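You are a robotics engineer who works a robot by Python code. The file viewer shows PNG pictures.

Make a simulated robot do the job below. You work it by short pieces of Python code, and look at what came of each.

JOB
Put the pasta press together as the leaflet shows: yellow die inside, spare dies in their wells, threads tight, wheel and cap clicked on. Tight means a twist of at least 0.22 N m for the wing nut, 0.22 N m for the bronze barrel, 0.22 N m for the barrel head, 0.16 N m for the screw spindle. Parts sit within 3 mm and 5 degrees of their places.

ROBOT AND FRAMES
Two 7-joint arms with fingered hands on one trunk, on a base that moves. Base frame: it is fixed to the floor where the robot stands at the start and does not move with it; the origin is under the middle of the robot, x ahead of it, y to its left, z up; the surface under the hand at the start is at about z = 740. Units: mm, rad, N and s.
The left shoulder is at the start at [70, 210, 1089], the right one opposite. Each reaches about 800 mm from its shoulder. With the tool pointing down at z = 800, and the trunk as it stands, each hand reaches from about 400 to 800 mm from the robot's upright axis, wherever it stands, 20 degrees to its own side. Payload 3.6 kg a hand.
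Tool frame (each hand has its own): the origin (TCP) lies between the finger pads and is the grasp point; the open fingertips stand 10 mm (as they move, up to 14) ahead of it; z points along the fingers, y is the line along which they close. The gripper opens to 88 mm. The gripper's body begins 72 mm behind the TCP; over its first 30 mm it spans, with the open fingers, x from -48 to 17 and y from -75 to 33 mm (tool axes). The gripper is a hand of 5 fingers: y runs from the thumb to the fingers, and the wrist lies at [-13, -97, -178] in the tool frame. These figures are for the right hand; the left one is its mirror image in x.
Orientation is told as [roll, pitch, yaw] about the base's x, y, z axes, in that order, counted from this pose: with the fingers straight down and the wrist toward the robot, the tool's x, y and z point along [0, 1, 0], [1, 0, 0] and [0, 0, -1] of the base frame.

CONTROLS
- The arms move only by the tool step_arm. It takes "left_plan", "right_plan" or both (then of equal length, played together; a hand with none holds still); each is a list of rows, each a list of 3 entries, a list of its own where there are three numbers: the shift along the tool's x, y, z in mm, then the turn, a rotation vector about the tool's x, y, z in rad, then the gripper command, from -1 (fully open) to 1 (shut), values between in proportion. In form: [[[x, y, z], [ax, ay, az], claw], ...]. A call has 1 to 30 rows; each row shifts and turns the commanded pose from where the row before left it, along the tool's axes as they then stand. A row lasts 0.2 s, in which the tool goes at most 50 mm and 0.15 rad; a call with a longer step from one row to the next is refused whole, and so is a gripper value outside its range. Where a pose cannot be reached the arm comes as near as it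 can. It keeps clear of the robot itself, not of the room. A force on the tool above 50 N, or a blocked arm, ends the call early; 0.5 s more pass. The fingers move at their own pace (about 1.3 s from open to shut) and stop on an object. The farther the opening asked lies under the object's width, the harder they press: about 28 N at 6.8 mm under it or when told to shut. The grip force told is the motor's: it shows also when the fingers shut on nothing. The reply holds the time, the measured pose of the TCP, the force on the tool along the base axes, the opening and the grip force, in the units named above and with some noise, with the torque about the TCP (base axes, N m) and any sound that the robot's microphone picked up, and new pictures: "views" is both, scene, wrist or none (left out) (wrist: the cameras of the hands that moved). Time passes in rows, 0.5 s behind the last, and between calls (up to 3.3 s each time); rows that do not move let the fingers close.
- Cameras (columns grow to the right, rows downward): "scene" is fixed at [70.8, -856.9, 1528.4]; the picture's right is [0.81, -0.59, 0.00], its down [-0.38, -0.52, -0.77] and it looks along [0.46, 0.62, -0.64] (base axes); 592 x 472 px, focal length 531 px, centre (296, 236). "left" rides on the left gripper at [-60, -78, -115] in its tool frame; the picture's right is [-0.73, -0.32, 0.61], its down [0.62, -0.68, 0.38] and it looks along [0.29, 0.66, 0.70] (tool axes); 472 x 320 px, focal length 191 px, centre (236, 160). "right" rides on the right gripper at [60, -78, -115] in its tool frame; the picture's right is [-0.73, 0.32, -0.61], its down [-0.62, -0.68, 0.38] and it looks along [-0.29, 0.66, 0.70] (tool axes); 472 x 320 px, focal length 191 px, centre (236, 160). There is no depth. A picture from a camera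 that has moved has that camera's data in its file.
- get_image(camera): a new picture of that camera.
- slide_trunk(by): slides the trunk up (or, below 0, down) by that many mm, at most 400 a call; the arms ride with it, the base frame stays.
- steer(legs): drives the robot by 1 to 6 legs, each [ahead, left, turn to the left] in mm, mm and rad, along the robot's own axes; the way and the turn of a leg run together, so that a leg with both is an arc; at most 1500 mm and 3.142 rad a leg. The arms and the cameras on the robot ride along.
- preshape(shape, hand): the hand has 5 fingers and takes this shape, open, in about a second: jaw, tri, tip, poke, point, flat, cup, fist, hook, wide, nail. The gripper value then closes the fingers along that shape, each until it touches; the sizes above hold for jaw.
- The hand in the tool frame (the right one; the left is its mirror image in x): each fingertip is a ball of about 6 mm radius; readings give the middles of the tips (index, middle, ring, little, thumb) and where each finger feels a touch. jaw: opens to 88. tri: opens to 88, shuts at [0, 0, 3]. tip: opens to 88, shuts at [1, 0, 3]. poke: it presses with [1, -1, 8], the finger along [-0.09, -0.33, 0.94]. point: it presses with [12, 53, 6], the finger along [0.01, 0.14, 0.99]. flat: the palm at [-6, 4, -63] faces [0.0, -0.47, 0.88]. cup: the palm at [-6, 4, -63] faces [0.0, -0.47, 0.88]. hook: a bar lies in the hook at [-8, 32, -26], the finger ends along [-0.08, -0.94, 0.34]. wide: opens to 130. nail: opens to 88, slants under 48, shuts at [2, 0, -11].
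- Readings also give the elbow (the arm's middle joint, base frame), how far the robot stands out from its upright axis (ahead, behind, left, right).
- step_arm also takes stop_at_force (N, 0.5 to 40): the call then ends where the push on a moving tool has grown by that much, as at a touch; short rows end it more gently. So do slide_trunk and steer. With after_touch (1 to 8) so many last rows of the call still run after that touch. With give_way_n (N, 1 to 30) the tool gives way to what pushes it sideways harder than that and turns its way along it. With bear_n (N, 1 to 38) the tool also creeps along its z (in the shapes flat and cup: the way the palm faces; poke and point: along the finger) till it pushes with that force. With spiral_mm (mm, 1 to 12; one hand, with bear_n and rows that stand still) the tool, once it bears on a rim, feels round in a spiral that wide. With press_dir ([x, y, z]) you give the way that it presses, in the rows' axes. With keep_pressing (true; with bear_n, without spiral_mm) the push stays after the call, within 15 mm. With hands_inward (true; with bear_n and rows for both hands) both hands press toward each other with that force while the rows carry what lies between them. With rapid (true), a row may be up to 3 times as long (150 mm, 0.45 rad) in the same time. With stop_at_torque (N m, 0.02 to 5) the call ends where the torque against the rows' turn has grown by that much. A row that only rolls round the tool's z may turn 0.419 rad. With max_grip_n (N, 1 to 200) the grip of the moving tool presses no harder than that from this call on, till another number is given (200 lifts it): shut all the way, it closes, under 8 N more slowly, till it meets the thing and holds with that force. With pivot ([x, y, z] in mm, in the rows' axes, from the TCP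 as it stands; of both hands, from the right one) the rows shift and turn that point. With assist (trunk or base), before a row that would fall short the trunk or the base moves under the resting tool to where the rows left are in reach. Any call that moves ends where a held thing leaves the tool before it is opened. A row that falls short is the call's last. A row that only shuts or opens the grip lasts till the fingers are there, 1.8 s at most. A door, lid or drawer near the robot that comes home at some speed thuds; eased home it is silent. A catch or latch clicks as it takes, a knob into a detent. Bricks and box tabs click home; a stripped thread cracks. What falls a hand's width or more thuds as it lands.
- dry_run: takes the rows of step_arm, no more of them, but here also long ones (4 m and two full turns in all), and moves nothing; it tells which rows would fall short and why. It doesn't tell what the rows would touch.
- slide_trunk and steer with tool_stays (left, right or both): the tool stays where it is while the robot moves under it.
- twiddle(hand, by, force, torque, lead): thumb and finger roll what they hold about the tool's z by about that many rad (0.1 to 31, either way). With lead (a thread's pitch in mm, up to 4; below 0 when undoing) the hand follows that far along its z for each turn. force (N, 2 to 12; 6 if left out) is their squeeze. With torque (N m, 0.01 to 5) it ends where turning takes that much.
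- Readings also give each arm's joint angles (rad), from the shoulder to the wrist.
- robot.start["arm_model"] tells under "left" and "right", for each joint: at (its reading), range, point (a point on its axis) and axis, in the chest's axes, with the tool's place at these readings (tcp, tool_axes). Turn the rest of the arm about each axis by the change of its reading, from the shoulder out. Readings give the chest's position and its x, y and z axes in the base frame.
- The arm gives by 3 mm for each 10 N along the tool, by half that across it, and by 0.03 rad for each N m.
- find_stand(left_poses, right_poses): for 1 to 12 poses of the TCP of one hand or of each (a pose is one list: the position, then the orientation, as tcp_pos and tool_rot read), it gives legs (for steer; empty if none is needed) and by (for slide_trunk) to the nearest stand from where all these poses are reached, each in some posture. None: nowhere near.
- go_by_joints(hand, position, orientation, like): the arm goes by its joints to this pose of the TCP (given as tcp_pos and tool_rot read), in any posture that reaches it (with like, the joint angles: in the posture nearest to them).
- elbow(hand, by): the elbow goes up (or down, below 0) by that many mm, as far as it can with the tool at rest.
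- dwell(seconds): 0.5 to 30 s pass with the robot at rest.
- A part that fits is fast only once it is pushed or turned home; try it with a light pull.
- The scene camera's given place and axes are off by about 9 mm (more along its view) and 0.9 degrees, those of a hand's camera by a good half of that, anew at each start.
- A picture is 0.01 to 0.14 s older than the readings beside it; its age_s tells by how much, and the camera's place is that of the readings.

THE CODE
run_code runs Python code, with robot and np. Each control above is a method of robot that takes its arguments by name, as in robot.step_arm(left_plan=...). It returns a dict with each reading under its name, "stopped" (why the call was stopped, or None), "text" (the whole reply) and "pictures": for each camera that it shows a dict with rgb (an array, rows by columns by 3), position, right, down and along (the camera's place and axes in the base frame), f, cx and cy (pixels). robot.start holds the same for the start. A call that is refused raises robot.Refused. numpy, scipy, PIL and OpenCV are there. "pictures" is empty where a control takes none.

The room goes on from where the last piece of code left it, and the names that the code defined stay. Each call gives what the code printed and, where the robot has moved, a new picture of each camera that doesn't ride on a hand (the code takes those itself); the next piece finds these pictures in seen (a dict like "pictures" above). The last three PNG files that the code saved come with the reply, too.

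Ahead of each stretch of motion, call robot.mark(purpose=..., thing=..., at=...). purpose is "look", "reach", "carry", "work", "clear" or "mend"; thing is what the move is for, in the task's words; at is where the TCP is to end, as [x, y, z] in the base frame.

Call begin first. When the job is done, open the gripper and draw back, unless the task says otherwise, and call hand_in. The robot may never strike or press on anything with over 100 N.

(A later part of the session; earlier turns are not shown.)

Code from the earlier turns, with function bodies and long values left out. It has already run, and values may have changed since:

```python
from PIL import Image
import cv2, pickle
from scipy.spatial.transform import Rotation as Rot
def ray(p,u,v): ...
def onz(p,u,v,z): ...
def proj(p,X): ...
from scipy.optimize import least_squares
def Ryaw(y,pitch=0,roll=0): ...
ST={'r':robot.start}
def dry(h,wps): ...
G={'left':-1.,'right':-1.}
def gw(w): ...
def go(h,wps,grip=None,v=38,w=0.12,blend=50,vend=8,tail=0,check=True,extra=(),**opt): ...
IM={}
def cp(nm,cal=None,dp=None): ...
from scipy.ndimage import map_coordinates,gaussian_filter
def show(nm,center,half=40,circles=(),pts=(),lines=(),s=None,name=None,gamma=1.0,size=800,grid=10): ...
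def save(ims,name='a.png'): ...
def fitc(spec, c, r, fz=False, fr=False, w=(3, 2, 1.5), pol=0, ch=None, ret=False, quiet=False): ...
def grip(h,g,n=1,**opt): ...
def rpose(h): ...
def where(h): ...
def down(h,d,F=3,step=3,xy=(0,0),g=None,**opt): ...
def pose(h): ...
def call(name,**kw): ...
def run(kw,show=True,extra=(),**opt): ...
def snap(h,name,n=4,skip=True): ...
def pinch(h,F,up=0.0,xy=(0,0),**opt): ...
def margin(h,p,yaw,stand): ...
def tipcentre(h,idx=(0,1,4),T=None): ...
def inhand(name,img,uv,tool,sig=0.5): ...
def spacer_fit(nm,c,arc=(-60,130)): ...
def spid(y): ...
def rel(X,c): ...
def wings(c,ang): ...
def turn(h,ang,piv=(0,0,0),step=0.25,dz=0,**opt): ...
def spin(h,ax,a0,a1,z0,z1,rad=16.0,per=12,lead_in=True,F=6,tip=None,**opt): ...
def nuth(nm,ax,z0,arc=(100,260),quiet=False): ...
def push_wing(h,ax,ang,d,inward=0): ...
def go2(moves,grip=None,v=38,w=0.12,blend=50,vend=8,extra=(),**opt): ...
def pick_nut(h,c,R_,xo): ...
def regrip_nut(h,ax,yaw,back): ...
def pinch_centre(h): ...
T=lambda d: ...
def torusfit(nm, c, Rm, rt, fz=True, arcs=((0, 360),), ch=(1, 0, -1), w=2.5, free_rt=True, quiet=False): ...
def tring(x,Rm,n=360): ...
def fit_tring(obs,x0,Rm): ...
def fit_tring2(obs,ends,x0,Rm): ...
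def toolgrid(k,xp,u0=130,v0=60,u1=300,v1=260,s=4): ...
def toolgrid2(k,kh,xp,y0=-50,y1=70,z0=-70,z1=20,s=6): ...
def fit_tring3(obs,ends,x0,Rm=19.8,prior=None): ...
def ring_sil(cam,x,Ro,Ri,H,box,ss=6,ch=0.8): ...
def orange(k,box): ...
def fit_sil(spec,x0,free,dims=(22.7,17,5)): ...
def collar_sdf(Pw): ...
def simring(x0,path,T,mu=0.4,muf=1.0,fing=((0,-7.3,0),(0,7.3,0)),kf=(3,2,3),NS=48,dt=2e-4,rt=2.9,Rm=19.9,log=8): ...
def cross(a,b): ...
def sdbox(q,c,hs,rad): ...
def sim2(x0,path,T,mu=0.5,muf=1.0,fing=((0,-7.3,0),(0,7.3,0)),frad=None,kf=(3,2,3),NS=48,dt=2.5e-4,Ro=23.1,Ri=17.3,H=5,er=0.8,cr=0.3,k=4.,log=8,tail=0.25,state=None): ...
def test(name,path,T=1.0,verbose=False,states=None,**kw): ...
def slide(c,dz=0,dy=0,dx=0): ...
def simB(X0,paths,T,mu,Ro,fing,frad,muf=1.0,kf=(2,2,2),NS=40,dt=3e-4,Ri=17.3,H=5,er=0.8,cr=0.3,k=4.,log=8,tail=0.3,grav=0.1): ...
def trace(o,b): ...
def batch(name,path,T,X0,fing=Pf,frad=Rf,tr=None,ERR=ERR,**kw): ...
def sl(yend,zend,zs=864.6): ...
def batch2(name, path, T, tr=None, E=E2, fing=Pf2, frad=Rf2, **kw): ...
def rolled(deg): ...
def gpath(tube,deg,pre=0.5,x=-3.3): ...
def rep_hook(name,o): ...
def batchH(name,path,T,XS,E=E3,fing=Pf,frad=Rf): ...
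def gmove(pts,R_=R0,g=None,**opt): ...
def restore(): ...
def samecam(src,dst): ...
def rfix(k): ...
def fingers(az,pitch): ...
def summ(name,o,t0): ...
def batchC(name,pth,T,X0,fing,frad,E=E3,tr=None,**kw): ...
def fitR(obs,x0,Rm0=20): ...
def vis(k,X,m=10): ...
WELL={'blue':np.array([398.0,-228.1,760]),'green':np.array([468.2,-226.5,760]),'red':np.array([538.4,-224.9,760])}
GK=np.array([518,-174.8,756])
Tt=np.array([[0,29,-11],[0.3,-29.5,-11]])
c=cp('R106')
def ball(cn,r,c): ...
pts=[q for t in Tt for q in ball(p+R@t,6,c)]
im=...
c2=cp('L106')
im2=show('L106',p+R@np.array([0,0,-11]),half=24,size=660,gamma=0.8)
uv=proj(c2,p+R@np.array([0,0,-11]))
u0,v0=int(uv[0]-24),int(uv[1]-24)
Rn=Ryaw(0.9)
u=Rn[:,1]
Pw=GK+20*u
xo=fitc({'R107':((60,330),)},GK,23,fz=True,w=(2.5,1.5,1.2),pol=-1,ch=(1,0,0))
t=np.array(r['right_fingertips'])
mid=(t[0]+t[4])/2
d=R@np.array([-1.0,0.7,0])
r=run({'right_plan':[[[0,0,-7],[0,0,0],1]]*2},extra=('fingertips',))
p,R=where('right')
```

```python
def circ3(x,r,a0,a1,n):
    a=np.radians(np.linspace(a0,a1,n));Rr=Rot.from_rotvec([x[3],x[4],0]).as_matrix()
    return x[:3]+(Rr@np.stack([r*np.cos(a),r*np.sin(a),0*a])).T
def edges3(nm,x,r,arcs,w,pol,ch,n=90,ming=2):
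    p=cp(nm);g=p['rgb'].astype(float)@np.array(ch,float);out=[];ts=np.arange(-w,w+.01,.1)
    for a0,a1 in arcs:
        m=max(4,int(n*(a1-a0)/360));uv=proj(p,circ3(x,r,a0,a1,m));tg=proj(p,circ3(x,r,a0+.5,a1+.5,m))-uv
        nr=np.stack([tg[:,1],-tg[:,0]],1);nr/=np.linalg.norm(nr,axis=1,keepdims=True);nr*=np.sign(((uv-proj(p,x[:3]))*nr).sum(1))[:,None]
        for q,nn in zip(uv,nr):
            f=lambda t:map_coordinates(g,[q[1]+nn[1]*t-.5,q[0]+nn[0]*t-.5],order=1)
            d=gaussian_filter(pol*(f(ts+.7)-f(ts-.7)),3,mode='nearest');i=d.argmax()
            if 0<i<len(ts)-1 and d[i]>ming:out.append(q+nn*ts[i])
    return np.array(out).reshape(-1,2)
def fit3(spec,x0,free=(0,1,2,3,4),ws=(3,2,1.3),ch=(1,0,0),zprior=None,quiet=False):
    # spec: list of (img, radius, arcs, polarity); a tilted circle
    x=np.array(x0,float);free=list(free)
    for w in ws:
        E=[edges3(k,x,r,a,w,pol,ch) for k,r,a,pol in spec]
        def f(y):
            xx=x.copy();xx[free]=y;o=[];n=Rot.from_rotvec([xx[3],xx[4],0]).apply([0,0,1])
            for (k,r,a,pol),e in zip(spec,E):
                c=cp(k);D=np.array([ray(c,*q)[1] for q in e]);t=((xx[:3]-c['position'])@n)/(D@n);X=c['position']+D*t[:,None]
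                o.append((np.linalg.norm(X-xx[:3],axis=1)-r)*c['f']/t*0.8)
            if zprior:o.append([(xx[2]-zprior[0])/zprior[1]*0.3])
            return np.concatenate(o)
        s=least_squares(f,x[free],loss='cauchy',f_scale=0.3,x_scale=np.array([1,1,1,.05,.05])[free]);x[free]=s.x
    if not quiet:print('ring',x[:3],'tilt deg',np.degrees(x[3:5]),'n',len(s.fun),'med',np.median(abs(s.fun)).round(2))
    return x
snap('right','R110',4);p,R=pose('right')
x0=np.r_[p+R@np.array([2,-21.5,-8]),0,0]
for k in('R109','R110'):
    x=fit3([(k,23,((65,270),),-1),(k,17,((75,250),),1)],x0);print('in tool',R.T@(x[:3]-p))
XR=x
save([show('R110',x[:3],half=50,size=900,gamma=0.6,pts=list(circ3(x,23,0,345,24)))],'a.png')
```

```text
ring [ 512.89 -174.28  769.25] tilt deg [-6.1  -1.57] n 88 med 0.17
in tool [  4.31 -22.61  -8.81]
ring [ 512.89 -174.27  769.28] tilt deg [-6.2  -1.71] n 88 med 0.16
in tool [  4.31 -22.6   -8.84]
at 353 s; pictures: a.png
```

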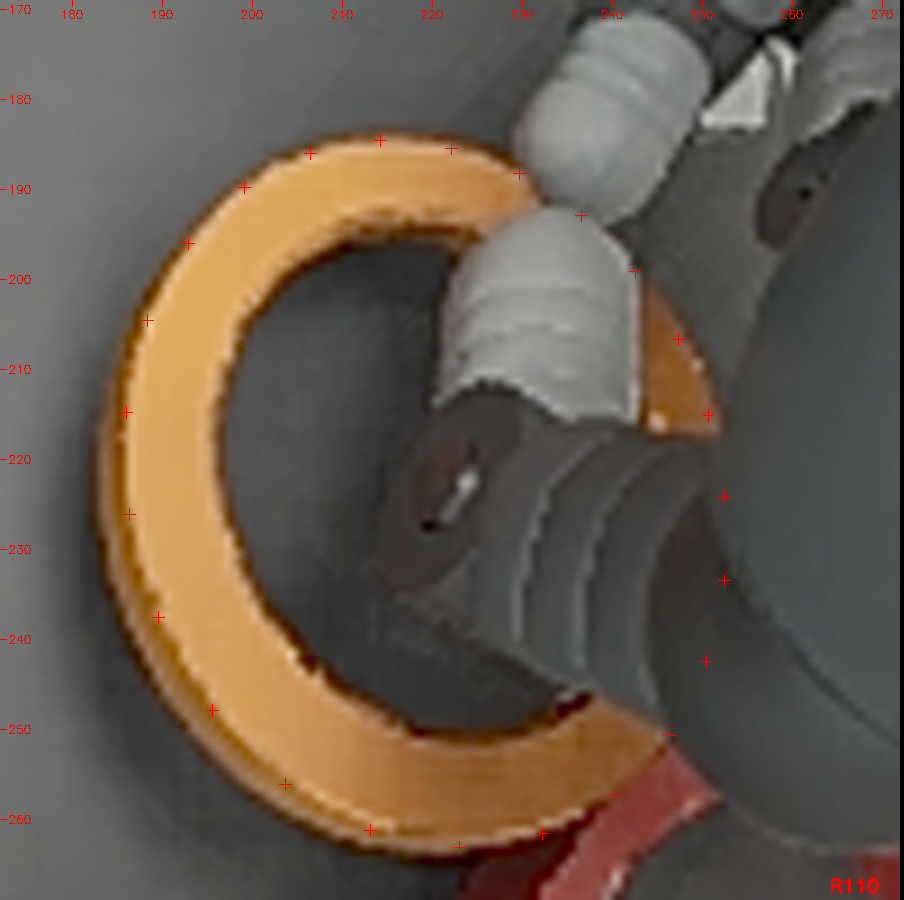

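```python
BR=(WELL['green']+WELL['red'])/2;Rb=Ryaw(0.1);off=np.array([4.3,-22.6,0])
def at(c,R_,z):
    q=np.array([c[0],c[1],0])-R_@off;return (np.r_[q[:2],z],R_)
robot.mark(purpose='mend',thing='gasket',at=at(BR,Rb,757)[0].round().tolist())
r=go('right',[at((511,-184),Ryaw(0.78),767),at((503.5,-224),Ryaw(0.13),766),at(BR,Rb,759)],v=25,blend=8,vend=5,extra=('fingertips',))
snap('right','R111',3);p,R=where('right')
x=fit3([('R111',23,((20,225),),-1),('R111',17,((30,205),),1)],np.r_[p+R@np.array([4.3,-22.6,-8.8]),-0.1,0.05]);print('in tool',R.T@(x[:3]-p),x[:3]-BR)
save([show('R111',x[:3],half=70,size=900,gamma=0.7,pts=list(circ3(x,23,0,345,24)),circles=[(WELL['green'],29),(WELL['red'],29)])],'a.png')
```

```text
rows 9 t 355.0 stopped: None
  right [525.9, -228.1, 758.9] [0.002, -0.007, 0.103] F [0.1, -0.4, -0.4] T [0.02, -0.01, -0.01] w 0.2 gf 5.2
   right_fingertips : [[3.2, 4.9, -9.7], [-6.7, -2.0, -47.8], [-21.2, -4.7, -52.5], [-30.6, -4.4, -58.2], [1.7, -9.2, -10.8]]
   right_touch : [[0.3, 1.7, -6.5], None, None, None, [1.6, -4.4, -7.2]]
   right joints allow a turn about the tool's z of : [2.094, -0.698]
  > right [ 526.29 -227.78  759.29] [  1.11  -5.27 103.11]
ring [ 503.98 -226.19  767.49] tilt deg [-4.97  2.55] n 88 med 0.16
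in tool [  3.88 -21.99  -8.3 ] [ 0.68 -0.49  7.49]
at 355 s; pictures: scene, a.png
```

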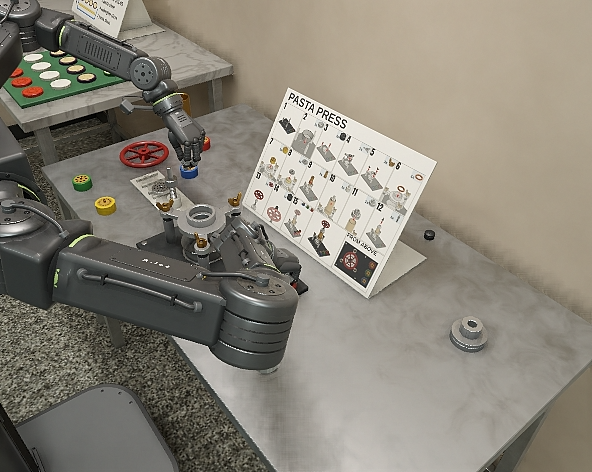

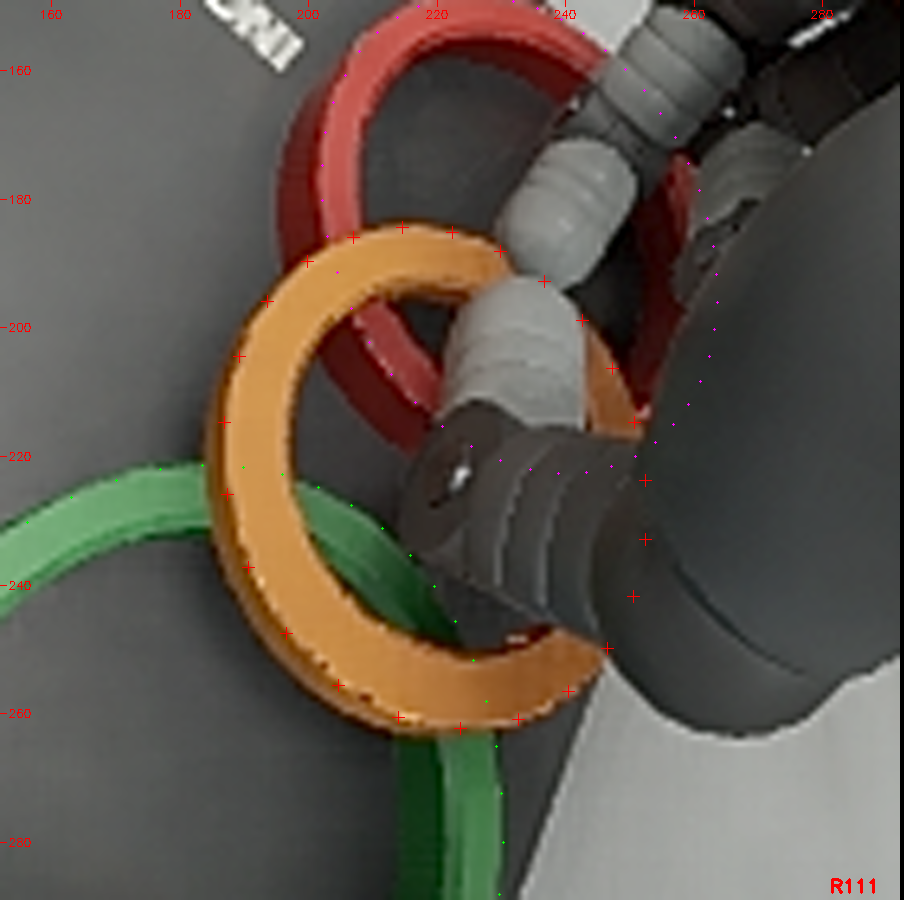

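```python
r=down('right',3.6,F=1.5,step=1.8)
r=grip('right',gw(15),extra=('fingertips',))
snap('right','R112',2)
p,R=pose('right')
r=go('right',[(p+[0,0,13],R),((506,-226.3,781),Rb)],v=20,blend=6)
r=call('preshape',shape='tri',hand='right');G['right']=-1
snap('right','R113',4);p,R=where('right')
xo=fitc({'R113':((-60,170),)},BR+[0,0,4],23,fz=True,w=(4,2,1.2),pol=-1,ch=(1,0,-1))
save([show('R112',BR,half=70,size=780,gamma=0.7),show('R113',BR,half=70,size=780,gamma=0.7,circles=[(xo[:3],xo[3]),(WELL['green'],29),(WELL['red'],29)])],'a.png')
```

```text
rows 2 t 356.3 stopped: stopped in row 2 (right hand): the force on the tool changed by as much as was asked; the commanded pose now lies on the row's line, as far along as the tool got
  right [527.3, -227.1, 756.1] [0.0, -0.007, 0.103] F [0.1, 0.2, 0.4] T [-0.03, 0.01, 0.02] w 1.4 gf 4.7
   right_touch : [[3.1, 0.0, -7.8], None, None, None, [3.3, -4.7, -8.4]]
   right joints allow a turn about the tool's z of : [2.094, -0.698]
rows 1 t 358.0 stopped: None
  right [527.0, -227.4, 755.8] [0.0, -0.007, 0.103] F [0.1, 1.3, 2.3] T [0.0, 0.01, 0.01] w 19.8 gf 0.1
   right_mean force : [0.34, 0.05, 0.49]
   right_fingertips : [[1.8, 14.2, -11.6], [-7.8, -3.3, -39.8], [-21.1, -4.8, -48.1], [-30.1, -8.6, -53.0], [1.3, -17.7, -12.4]]
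   right_touch : [None, None, None, None, [1.1, -16.7, -5.2]]
   right joints allow a turn about the tool's z of : [2.094, -0.698]
rows 3 t 359.1 stopped: None
  right [505.2, -225.7, 781.9] [0.0, 0.006, 0.103] F [-0.8, -0.4, 0.6] T [-0.02, 0.0, -0.03] w 16.8 gf 0.2
   right joints allow a turn about the tool's z of : [1.92, -0.698]
  > right [ 505.83 -225.83  781.49] [ -0.37   4.22 102.46]
circle [ 505.29 -228.09  764.     23.34] n 37 med 0.1
at 360 s; pictures: scene, a.png
```

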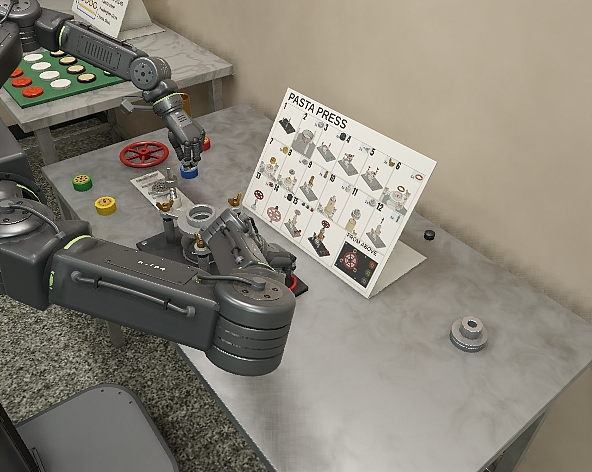

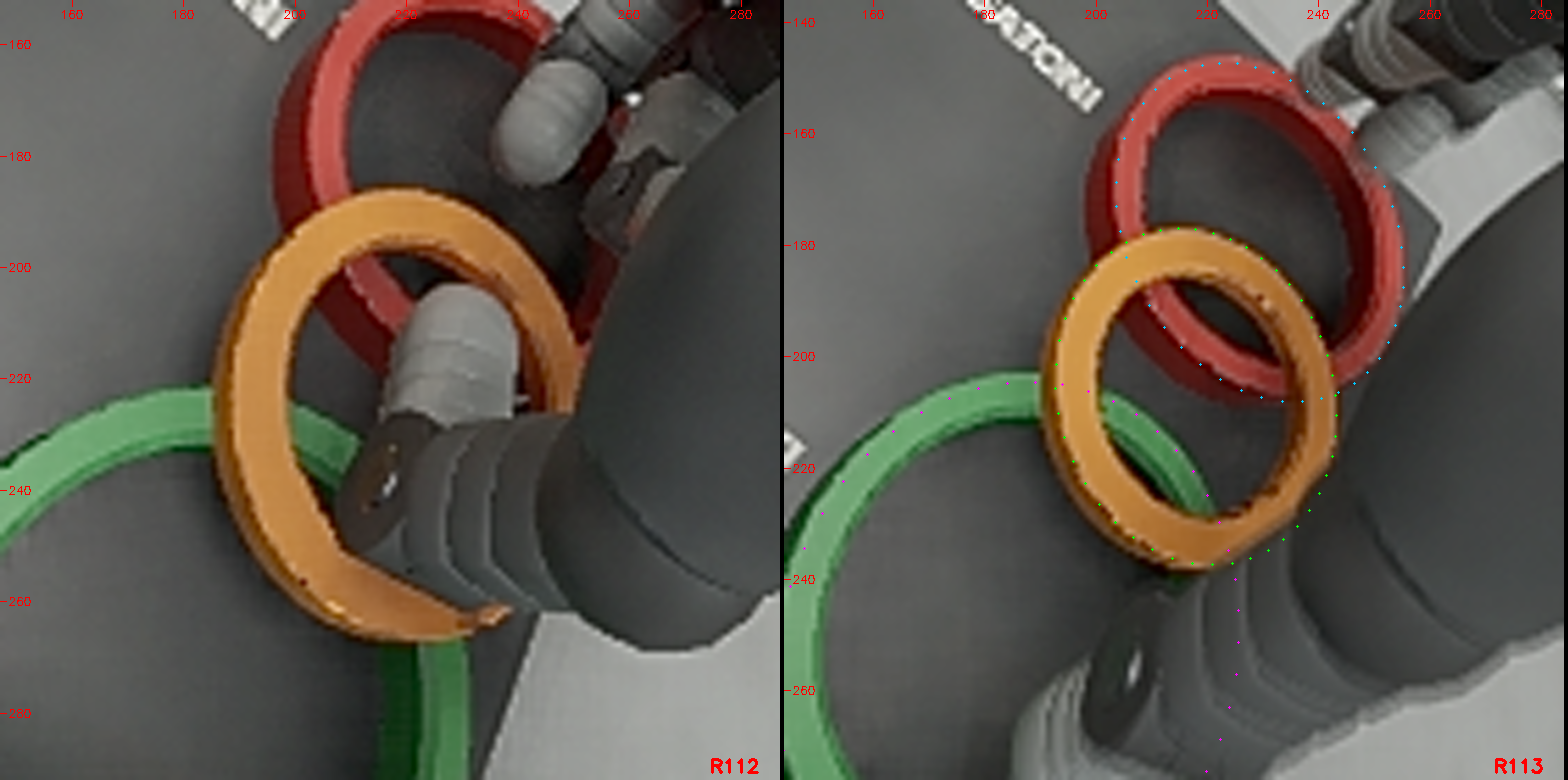

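```python
xo=fitc({'R113':((-40,200),)},[505,-227.5,764],23,fz=True,w=(2,1.2),pol=-1,ch=(1,0,0));xi=fitc({'R113':None},xo[:3],17,fz=True,w=(2,1.2),pol=1,ch=(1,0,0))
xr=fitc({'R113':((30,150),(280,340))},WELL['red'],29,fz=True,w=(2,1.2),pol=-1,ch=(1,0,0))
GK=xo[:3].copy()
robot.mark(purpose='mend',thing='gasket',at=[float(GK[0]),float(GK[1]),765])
r=go('right',[((GK[0],GK[1],777),Rb)],grip=gw(55),tail=1,extra=('fingertips',))
r=down('right',pose('right')[0][2]-764.7,F=2,step=4,extra=('fingertips',))
snap('right','R114',3);p,R=where('right')
xo=fitc({'R114':((30,160),(230,330))},GK,23,fz=True,w=(2,1.2),pol=-1,ch=(1,0,0));print('ring in tool',R.T@(xo[:3]-p),tipcentre('right'))
save([show('R114',GK,half=60,size=800,gamma=0.7,circles=[(xo[:3],xo[3])])],'a.png')
```

```text
circle [ 505.24 -228.27  764.     23.36] n 38 med 0.09
circle [ 504.63 -228.23  764.     17.22] n 54 med 0.2
circle [ 539.12 -224.36  760.     29.27] n 27 med 0.07
rows 2 t 361.4 stopped: None
  right [504.0, -229.1, 775.6] [0.002, -0.002, 0.101] F [0.4, 0.3, -0.3] T [-0.01, -0.01, -0.01] w 51.8 gf 0.1
   right_fingertips : [[7.0, 32.0, 3.3], [-7.4, 34.7, 3.0], [-20.7, -6.0, -46.9], [-29.6, -7.5, -51.9], [0.8, -30.2, 2.6]]
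   right joints allow a turn about the tool's z of : [1.92, -0.698]
rows 4 t 362.8 stopped: None
  right [504.6, -228.8, 763.6] [0.002, -0.002, 0.101] F [0.0, 0.8, -0.1] T [0.01, -0.02, 0.0] w 54.3 gf 0.0
   right_fingertips : [[6.8, 32.7, 2.2], [-7.3, 33.1, 2.8], [-20.7, -6.0, -46.9], [-30.6, -6.9, -51.3], [-0.1, -34.5, 1.9]]
   right joints allow a turn about the tool's z of : [1.92, -0.698]
  > right [ 504.85 -229.03  764.28] [ 0.92 -1.34 99.9 ]
circle [ 504.87 -228.17  764.     23.36] n 26 med 0.08
ring in tool [0.85 0.1  0.28] (array([-1.2 , -0.43]), np.float64(34.08435192560107))
at 363 s; pictures: scene, a.png
```

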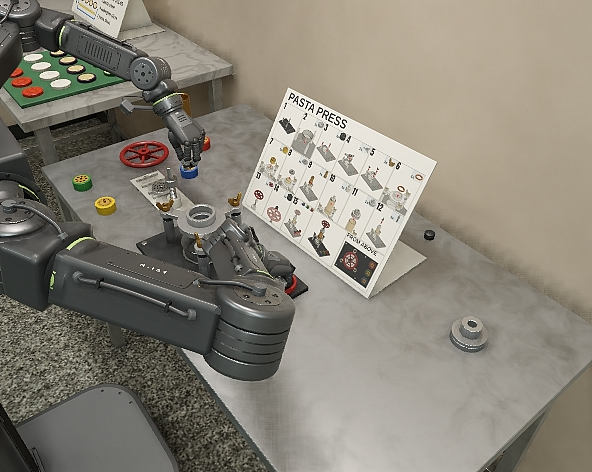

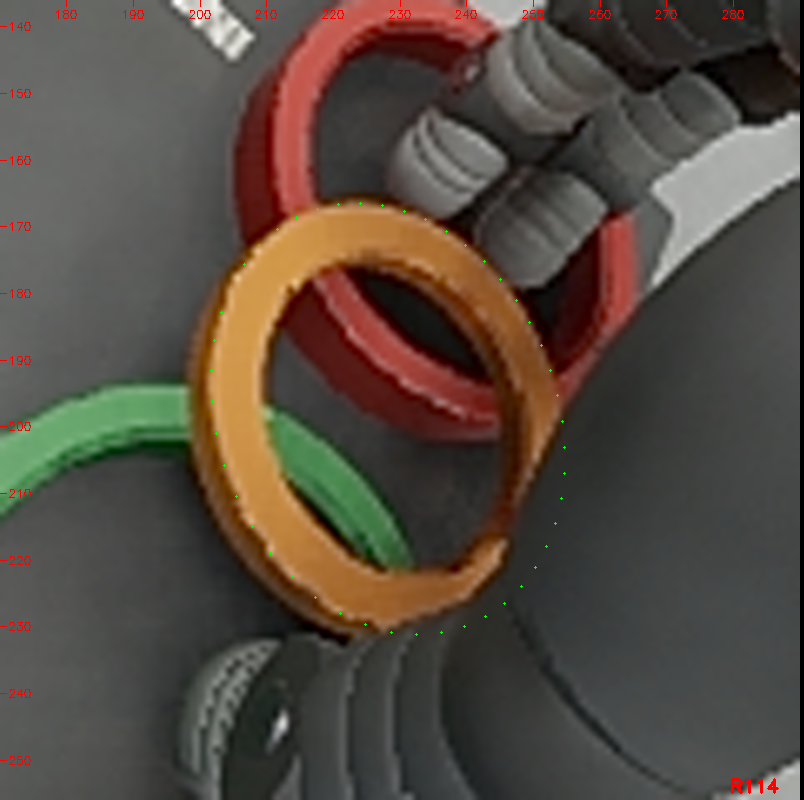

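```python
r=pinch('right',3,up=1.1)
snap('right','R115',2)
p,R=pose('right')
r=go('right',[(p+[0,0,16],R)],v=10,extra=('fingertips',))
snap('right','R116',4);p,R=where('right')
sp=lambda k:[(k,23,((25,165),(235,335)),-1),(k,17,((-60,200),),1)]
x=fit3(sp('R116'),np.r_[p+R@np.array([0,0,0.6]),0,0]);print('in tool',R.T@(x[:3]-p))
save([show('R116',x[:3],half=50,size=800,gamma=0.7,pts=list(circ3(x,23,0,345,24)))],'a.png')
```

```text
rows 2 t 364.1 stopped: None
  right [503.7, -228.8, 764.8] [0.002, -0.002, 0.101] F [-0.1, -0.5, -0.6] T [0.02, 0.0, 0.01] w 39.4 gf 3.6
   right_fingertips : [[7.9, 25.8, 3.6], [-6.8, 26.4, 4.1], [-21.5, -6.0, -47.9], [-31.6, -6.8, -53.9], [0.4, -28.1, 2.7]]
   right_touch : [[7.2, 21.5, 2.0], [-6.4, 21.2, 2.2], None, None, [1.2, -21.6, 2.7]]
   right joints allow a turn about the tool's z of : [1.92, -0.698]
rows 2 t 365.0 stopped: None
  right [505.4, -230.7, 779.3] [0.002, -0.004, 0.101] F [0.7, 0.1, 0.5] T [0.02, -0.01, 0.03] w 38.6 gf 2.7
   right_fingertips : [[7.9, 25.8, 3.6], [-6.1, 25.1, 2.9], [-21.7, -5.1, -51.0], [-31.0, -7.3, -54.6], [0.4, -28.1, 2.7]]
   right_touch : [[7.2, 21.9, 0.7], [-6.0, 20.6, 1.4], None, None, [1.5, -22.2, 2.4]]
   right joints allow a turn about the tool's z of : [1.92, -0.698]
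  > right [ 504.87 -229.73  780.86] [ 1.21 -2.27 99.73]
ring [ 502.83 -226.88  784.32] tilt deg [-3.1  -2.53] n 100 med 0.21
in tool [ 3.04 -1.74 -3.46]
at 365 s; pictures: scene, a.png
```

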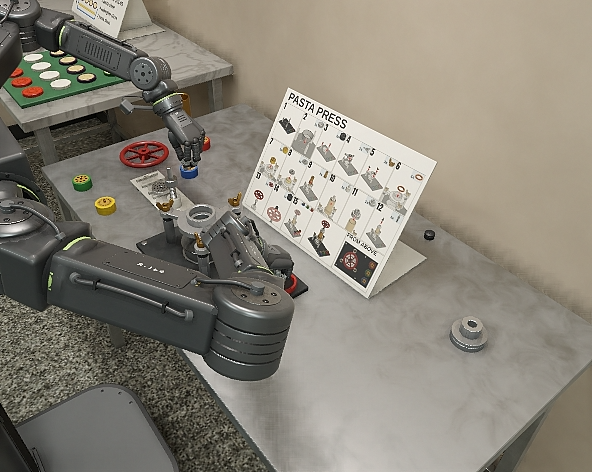

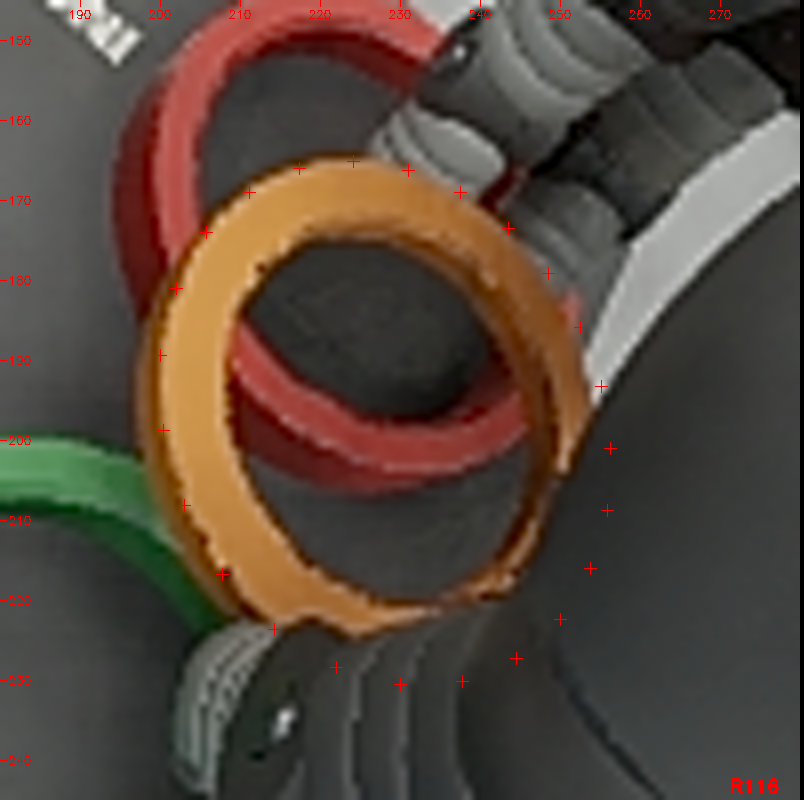

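```python
snap('right','R117',4)
def inhand(k,zt=-0.2,ro=23.3,ri=17.2,free=(0,1,3,4)):
    p,R=IM[k]['tcp'];x=fit3([(k,ro,((25,165),),-1),(k,ro,((270,345),),-1),(k,ri,((60,190),),1)],np.r_[p+R@np.array([0.8,0,zt]),0,0],free=free);print(k,'in tool',R.T@(x[:3]-p));return x
for k in('R114','R115','R116','R117'):inhand(k,-1 if k=='R114' else -0.2)
robot.mark(purpose='carry',thing='gasket',at=[464.5,-40,869])
Rd=Ryaw(0.6)
r=go('right',[((505,-222,895),Ryaw(0.3)),((466,-55,895),Rd),((464.9,-40.7,874),Rd)],blend=[45,25],vend=5,extra=('fingertips',))
snap('right','R118',5);snap('left','L118',6);p,R=where('right')
x=inhand('R118')
RIM=np.array([464.5,-40,855.7])
save([show('R118',RIM+[0,0,8],half=60,size=780,gamma=0.8,circles=[(RIM,30),(RIM,24.5)],pts=list(circ3(x,23.3,0,345,24))),show('L118',RIM+[0,0,8],half=40,size=780,gamma=0.8,circles=[(RIM,30),(RIM,24.5)],pts=list(circ3(x,23.3,0,345,24)))],'a.png')
```

```text
ring [ 503.79 -227.77  765.28] tilt deg [-0.2 -0.1] n 76 med 0.13
R114 in tool [ 1.36 -0.93 -1.  ]
ring [ 505.07 -226.94  765.35] tilt deg [-0.15 -1.75] n 73 med 0.15
R115 in tool [ 1.86  0.63 -0.2 ]
ring [ 504.46 -227.4   781.06] tilt deg [ 1.49 -1.4 ] n 73 med 0.24
R116 in tool [ 2.36 -0.18 -0.2 ]
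ring [ 504.48 -227.4   781.06] tilt deg [ 1.39 -1.42] n 72 med 0.19
R117 in tool [ 2.36 -0.15 -0.2 ]
rows 12 t 366.7 stopped: stopped in row 7 (right hand): the held thing left the tool; the commanded pose is now the measured one
  right [499.1, -198.4, 886.4] [0.001, -0.004, 0.318] F [0.4, -1.3, 0.3] T [0.06, -0.03, 0.02] w 24.6 gf 0.0
   right_fingertips : [[7.1, 16.9, 3.5], [-6.6, 16.7, 2.4], [-21.3, -5.8, -48.1], [-31.3, -6.9, -52.9], [-0.8, -18.6, 2.4]]
   right joints allow a turn about the tool's z of : [2.269, -2.443]
  > right [ 499.49 -198.2   886.27] [  0.22  -2.46 318.47]
ring [ 501.73 -197.53  886.47] tilt deg [-2.77 -0.73] n 25 med 0.2
R118 in tool [-0.06  2.34 -0.19]
at 367 s; pictures: scene, a.png
```

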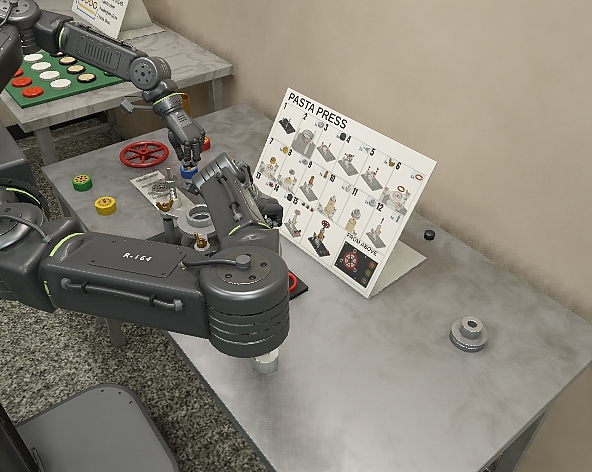

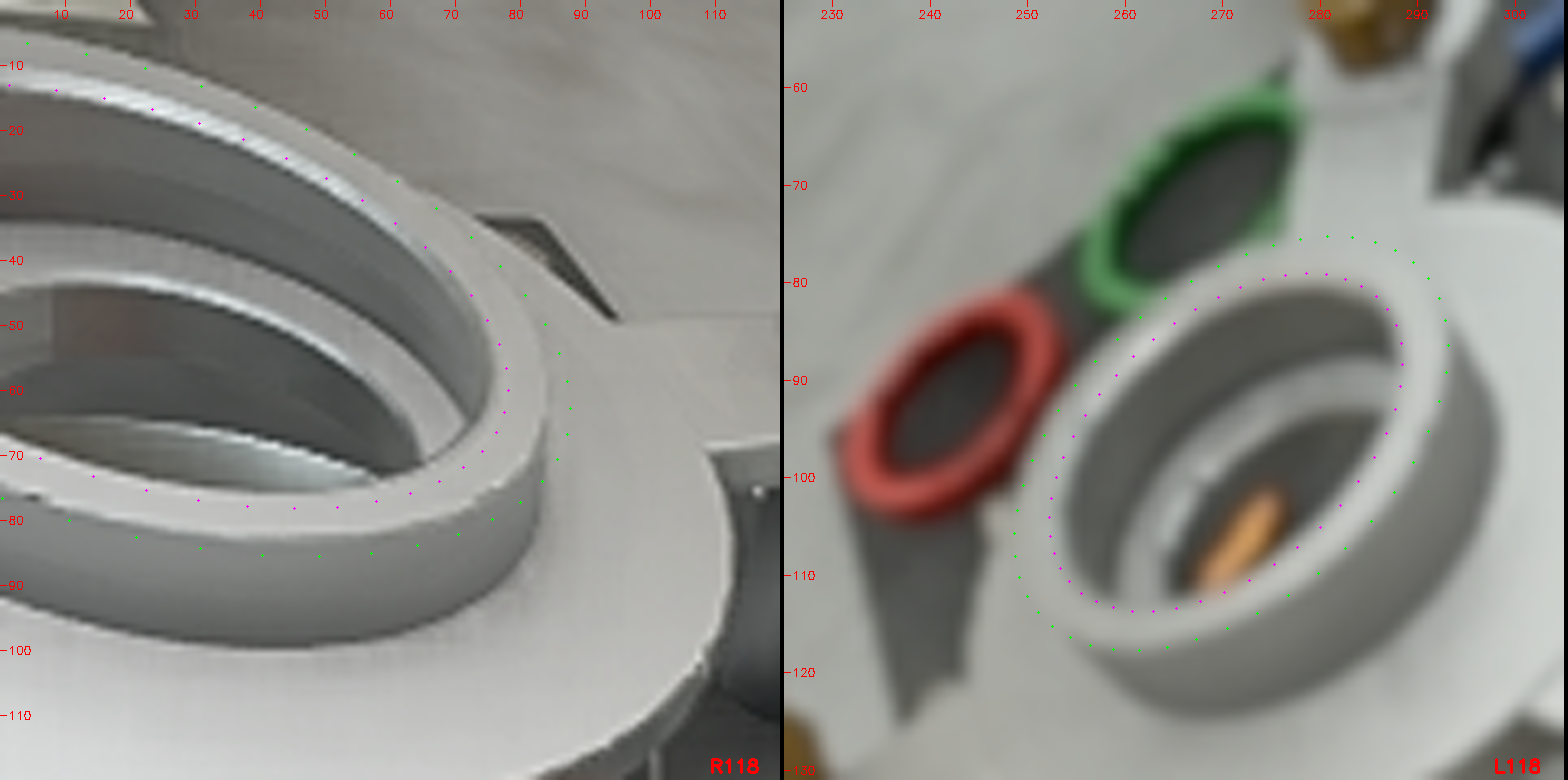

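```python
snap('right','R119',5);snap('left','L119',5);snap('scene','S119',4)
print(ST['r']['text'][:1500])
Image.fromarray(cv2.resize(IM['R119']['rgb'].astype(np.uint8),None,fx=2.5,fy=2.5,interpolation=cv2.INTER_CUBIC)).save('a.png')
save([show('R115',IM['R115']['tcp'][0],half=50,size=520,gamma=0.7),show('R116',IM['R116']['tcp'][0],half=50,size=520,gamma=0.7),show('R117',IM['R117']['tcp'][0],half=50,size=520,gamma=0.7)],'b.png')
```

```text
t: 366.7
left_tcp_pos: [503.4, 85.6, 893.5]
left_tool_rot: [0.004, -0.001, -1.354]
left_wrist_force: [-0.1, -0.9, 0.6]
left_ft_torque: [0.02, -0.03, 0.01]
left_gripper_width: 1.6
left_grasp_force: 4.8
left_shape: tri
left_fingertips: [[-7.3, 2.2, 3.5], [7.3, 2.4, 2.1], [20.8, -5.1, -52.9], [30.6, -5.0, -58.0], [-0.8, -5.0, 0.9]]
left_joint angles: [1.955, 0.918, -2.082, 1.962, 2.059, -0.717, -0.583]
left_elbow: [304.3, 398.7, 1144.6]
right_tcp_pos: [499.1, -198.4, 886.4]
right_tool_rot: [0.001, -0.004, 0.318]
right_wrist_force: [0.4, -1.3, 0.3]
right_ft_torque: [0.06, -0.03, 0.02]
right_gripper_width: 24.6
right_grasp_force: 0.0
right_shape: tri
right_fingertips: [[7.1, 16.9, 3.5], [-6.6, 16.7, 2.4], [-21.3, -5.8, -48.1], [-31.3, -6.9, -52.9], [-0.8, -18.6, 2.4]]
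right_joint angles: [1.723, 1.059, -1.803, 2.302, 0.986, -1.087, 1.094]
right_elbow: [285.4, -505.2, 1100.6]
right joints allow a turn about the tool's z of: [2.269, -2.443]
trunk travel left (down, up): [-623.0, 317.0]
robot x, y, heading: [40.5, -39.1, -0.001]
stands out: [518.0, 267.0, 512.0, 531.0]
chest position: [43.9, -41.9, 1080.5]
chest axes: [[1.0, 0.0004, -0.0024], [-0.0004, 1.0, 0.0012], [0.0024, -0.0012, 1.0]]
stopped in row 7 (right hand): the held thing left the tool; the commanded pose is now the measured one
at 368 s; pictures: a.png, b.png
```

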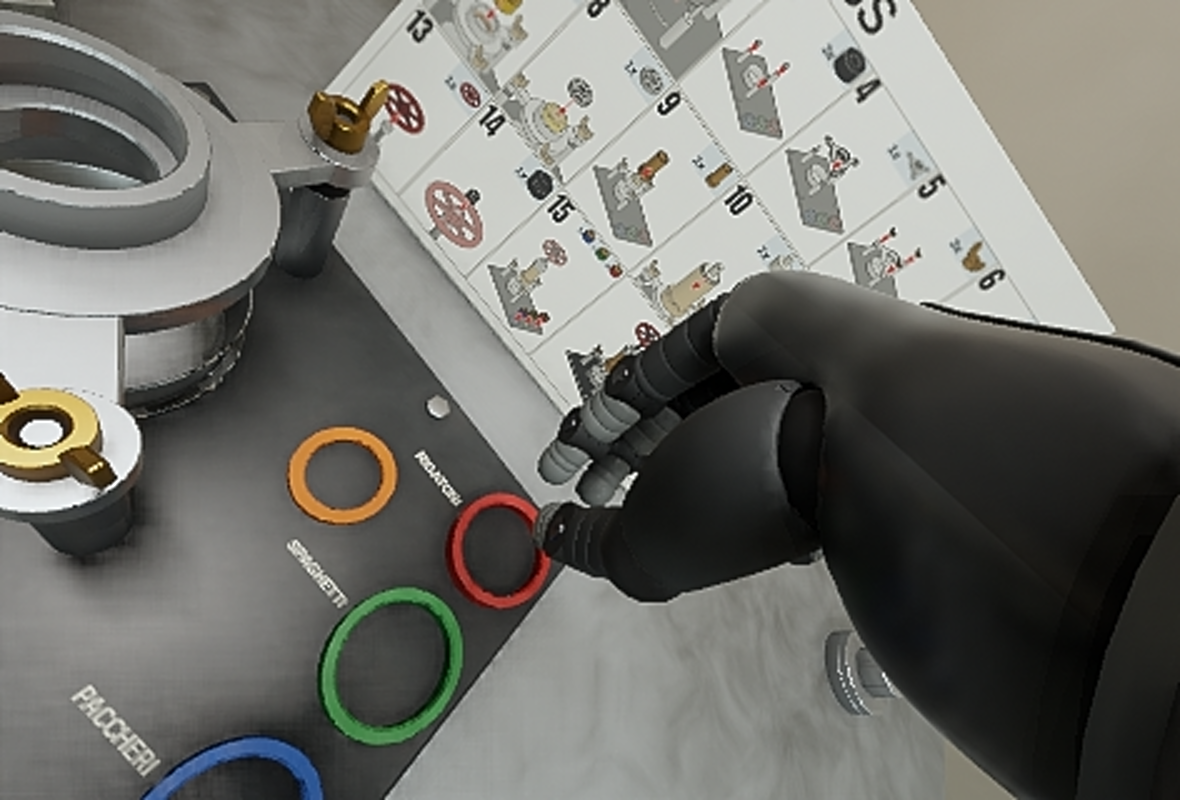

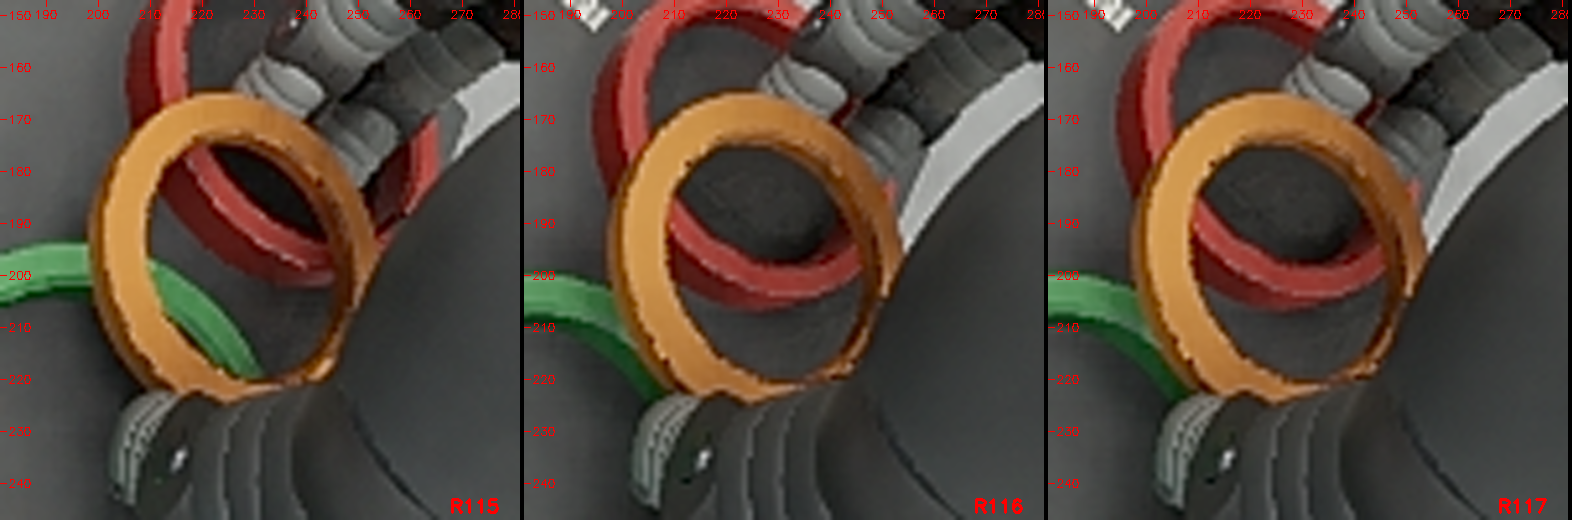

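```python
g0=onz(cp('R119'),137,190,756);xo=fitc({'R119':None},g0,23,fz=True,w=(2.5,1.5,1.2),pol=-1,ch=(1,0,0));GK=xo[:3].copy()
# thumb joint in the nail shape, from the earlier pictures
for k,uv in(('R110',(222,222)),('R106',(214.5,262)),('R112',(217,239))):
    p,R=IM[k]['tcp'];o,d=ray(cp(k),*uv);o=R.T@(o-p);d=R.T@d
    print(k,IM[k]['tips'][4],[(o+d*(xx-o[0])/d[0]).round(1) for xx in(8,10,12)])
Rn=Ryaw(1.1);u=Rn[:,1];Pw=GK+20*u-2.0*Rn[:,0]
print(Pw);print(dry('right',[((Pw[0],Pw[1],758),Rn),((Pw[0],Pw[1],747),Rn)])['text'])
Rt=Ryaw(0.4)@Rot.from_rotvec([-0.38,0,0]).as_matrix();print(Rt.round(2))
print(dry('right',[((Pw[0],Pw[1],890),Rn),((483,-32,875),Rt),((483,-32,852),Rt)])['text'])
```

```text
circle [ 499.44 -144.74  756.     22.98] n 60 med 0.09
R110 [  1.7  -9.2 -10.8] [array([  8. , -27.6, -16.5]), array([ 10. , -29.5, -20.4]), array([ 12. , -31.4, -24.4])]
R106 [  0.3 -29.5 -10.8] [array([  8. , -49.1, -24.8]), array([ 10. , -50.1, -28.3]), array([ 12. , -51.1, -31.9])]
R112 [  1.3 -17.7 -12.4] [array([  8. , -37.7, -18.6]), array([ 10. , -39.1, -22.5]), array([ 12. , -40.6, -26.3])]
[ 510.29 -127.82  756.  ]
every row is in reach
right fingertips at the last pose, as now bent (base frame): [[507.0, -120.0, 743.0], [520.0, -125.0, 744.0], [526.0, -144.0, 794.0], [535.0, -149.0, 799.0], [506.0, -138.0, 745.0]]
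[[-0.39  0.86  0.34]
 [ 0.92  0.36  0.14]
 [ 0.    0.37 -0.93]]
every row is in reach
right fingertips at the last pose, as now bent (base frame): [[487.0, -24.0, 850.0], [494.0, -36.0, 852.0], [470.0, -61.0, 893.0], [471.0, -72.0, 898.0], [475.0, -36.0, 846.0]]
at 368 s; pictures: scene
```

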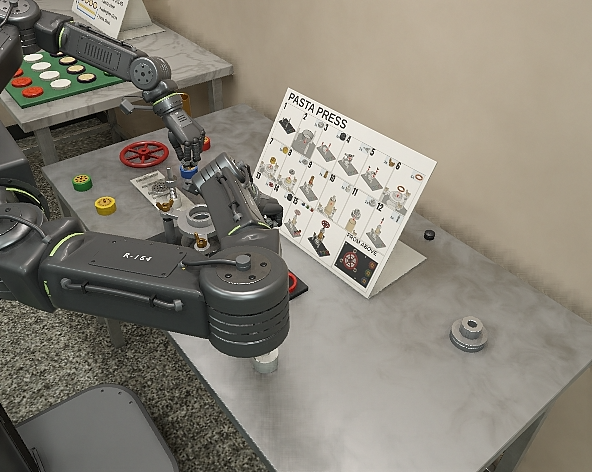

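```python
robot.mark(purpose='mend',thing='gasket',at=[510.3,-127.8,748])
r=call('preshape',shape='nail',hand='right');G['right']=-1
r=go('right',[((509,-150,815),Ryaw(1.0)),((Pw[0],Pw[1],775),Rn),((Pw[0],Pw[1],757),Rn)],grip=gw(17),blend=[40,10],tail=1,extra=('fingertips',),max_grip_n=5)
snap('right','R120',4);p,R=where('right')
xo=fitc({'R120':((75,330),)},GK,23,fz=True,w=(2.5,1.5,1.2),pol=-1,ch=(1,0,0))
t=np.array(r['right_fingertips']);mid=(t[0]+t[4])/2;ct=R.T@(xo[:3]-p);print('mid',mid,'ring centre in tool',ct)
save([show('R120',GK+8*u,half=55,size=700,gamma=0.6,circles=[(xo[:3],xo[3]),(xo[:3],17)])],'a.png')
```

```text
rows 12 t 371.2 stopped: None
  right [510.0, -128.2, 759.2] [-0.001, 0.003, 1.105] F [0.4, -0.6, -0.2] T [0.03, 0.0, -0.01] w 17.1 gf 0.0
   right_fingertips : [[1.1, 15.4, -9.7], [-7.8, -2.7, -40.0], [-20.5, -5.7, -46.5], [-29.9, -6.1, -52.1], [2.5, -14.8, -10.4]]
   right joints allow a turn about the tool's z of : [2.967, 0.0]
  > right [ 510.32 -128.24  758.36] [  -0.42    2.45 1104.21]
circle [ 499.4  -146.21  756.     23.06] n 37 med 0.19
mid [  1.8    0.3  -10.05] ring centre in tool [  1.66 -20.95   2.41]
at 371 s; pictures: scene, a.png
```

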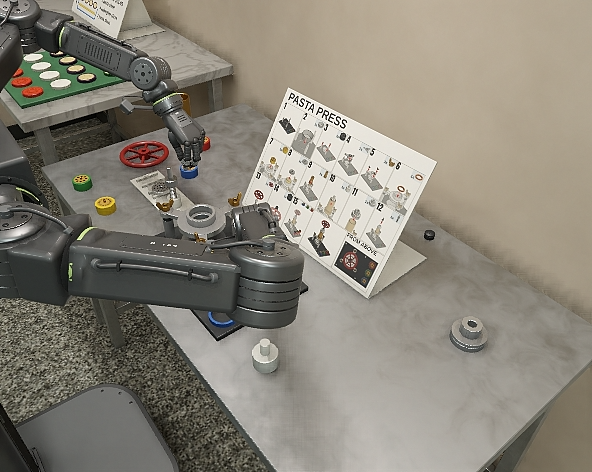

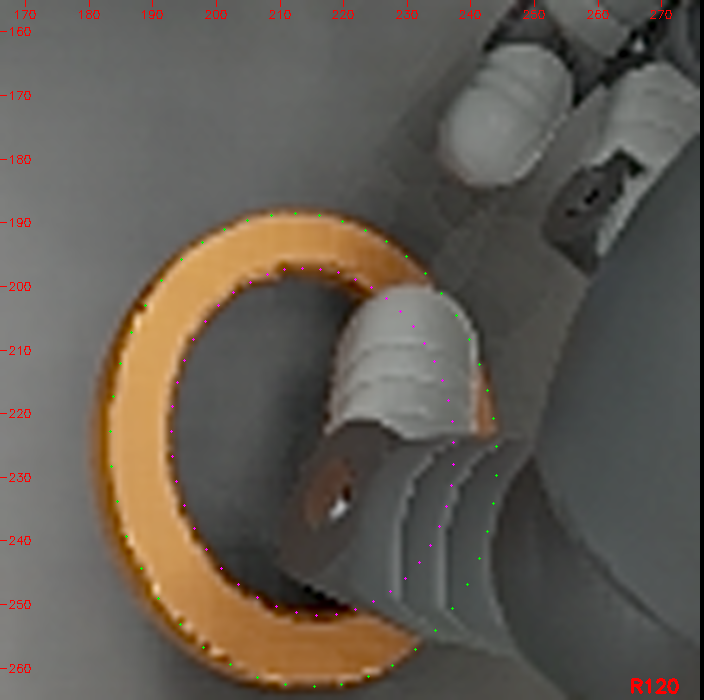

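```python
r=down('right',14,F=2,step=3)
r=run({'right_plan':[[[0,0,0],[0,0,0],G['right']]]*2},bear_n=3)
r=run({'right_plan':[[[0,0,0],[0,0,0],1]]},bear_n=3,max_grip_n=5,extra=('fingertips',))
snap('right','R121',2)
r=run({'right_plan':[[[0,0,-7],[0,0,0],1]]*2},extra=('fingertips',))
snap('right','R122',4);p,R=where('right')
def nailfit(k,zt=-8.3,free=(0,1,2,3,4),zs=0.5):
    p,R=IM[k]['tcp'];a=np.degrees(np.arctan2(R[1,1],R[0,1]));n=-R[:,2];rv=np.cross([0,0,1],n);rv=rv/max(np.linalg.norm(rv),1e-9)*np.arccos(np.clip(n[2],-1,1))
    c=p+R@np.array([3.5,-22,zt])
    x=fit3([(k,23,((a+14,a+215),),-1),(k,17,((a+25,a+195),),1)],np.r_[c,rv[:2]],free=free,zprior=(c[2],zs),quiet=True)
    nn=R.T@Rot.from_rotvec([x[3],x[4],0]).apply([0,0,1]);print(k,'top centre in tool',R.T@(x[:3]-p),'normal in tool',nn,'world',x[:3]);return x
for k in('R108','R110','R111','R121','R122'):x=nailfit(k)
save([show('R122',x[:3],half=55,size=700,gamma=0.6,pts=list(circ3(x,23,0,345,24)))],'a.png')
```

```text
rows 5 t 372.9 stopped: stopped in row 5 (right hand): the force on the tool changed by as much as was asked; the commanded pose now lies on the row's line, as far along as the tool got
  right [510.8, -129.1, 748.0] [-0.001, 0.003, 1.105] F [-0.4, 0.4, 2.2] T [0.03, -0.01, -0.02] w 17.0 gf 0.0
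   right joints allow a turn about the tool's z of : [2.967, 0.0]
rows 2 t 373.4 stopped: None
  right [511.2, -129.1, 748.1] [-0.001, 0.001, 1.104] F [0.8, -0.1, 2.7] T [0.0, -0.01, -0.02] w 17.0 gf 0.1
   right_mean force : [0.38, -0.43, 1.81]
   right_touch : [[5.1, 11.0, -3.7], None, None, None, None]
   right joints allow a turn about the tool's z of : [2.967, 0.0]
rows 1 t 374.5 stopped: None
  right [511.2, -128.7, 748.0] [-0.001, 0.003, 1.105] F [0.4, 1.3, 2.7] T [0.0, 0.04, 0.01] w 0.1 gf 4.6
   right_fingertips : [[3.8, 4.8, -9.9], [-7.0, -2.6, -38.3], [-20.5, -5.7, -46.5], [-29.6, -7.0, -52.0], [3.1, -8.8, -11.7]]
   right_touch : [[3.1, 1.1, -6.0], None, None, None, [1.5, -3.5, -8.3]]
   right joints allow a turn about the tool's z of : [2.967, 0.0]
rows 2 t 375.4 stopped: None
  right [511.6, -129.7, 761.5] [-0.001, 0.003, 1.104] F [-0.7, -1.2, 0.5] T [-0.01, -0.01, -0.04] w 1.0 gf 4.6
   right_fingertips : [[3.8, 4.7, -11.6], [-7.1, -2.5, -46.7], [-21.1, -5.7, -51.6], [-30.3, -5.9, -57.3], [3.1, -8.8, -11.7]]
   right_touch : [[-0.4, 1.1, -5.7], None, None, None, [-0.3, -3.8, -6.1]]
   right joints allow a turn about the tool's z of : [2.967, 0.0]
  > right [ 511.57 -129.67  761.85] [  -0.24    3.38 1104.38]
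R108 top centre in tool [  3.23 -22.08  -8.31] normal in tool [-0.02  0.02 -1.  ] world [ 514.08 -175.01  756.27]
R110 top centre in tool [  4.21 -22.5   -8.56] normal in tool [ 0.09  0.06 -0.99] world [ 513.02 -174.25  768.99]
R111 top centre in tool [  3.86 -21.91  -8.15] normal in tool [ 0.08  0.06 -1.  ] world [ 504.06 -226.2   767.34]
R121 top centre in tool [  2.84 -21.67  -6.16] normal in tool [-0.06  0.   -1.  ] world [ 498.91 -147.57  754.41]
R122 top centre in tool [  2.91 -22.32  -4.25] normal in tool [ 0.07 -0.13 -0.99] world [ 498.94 -148.29  766.18]
at 375 s; pictures: scene, a.png
```

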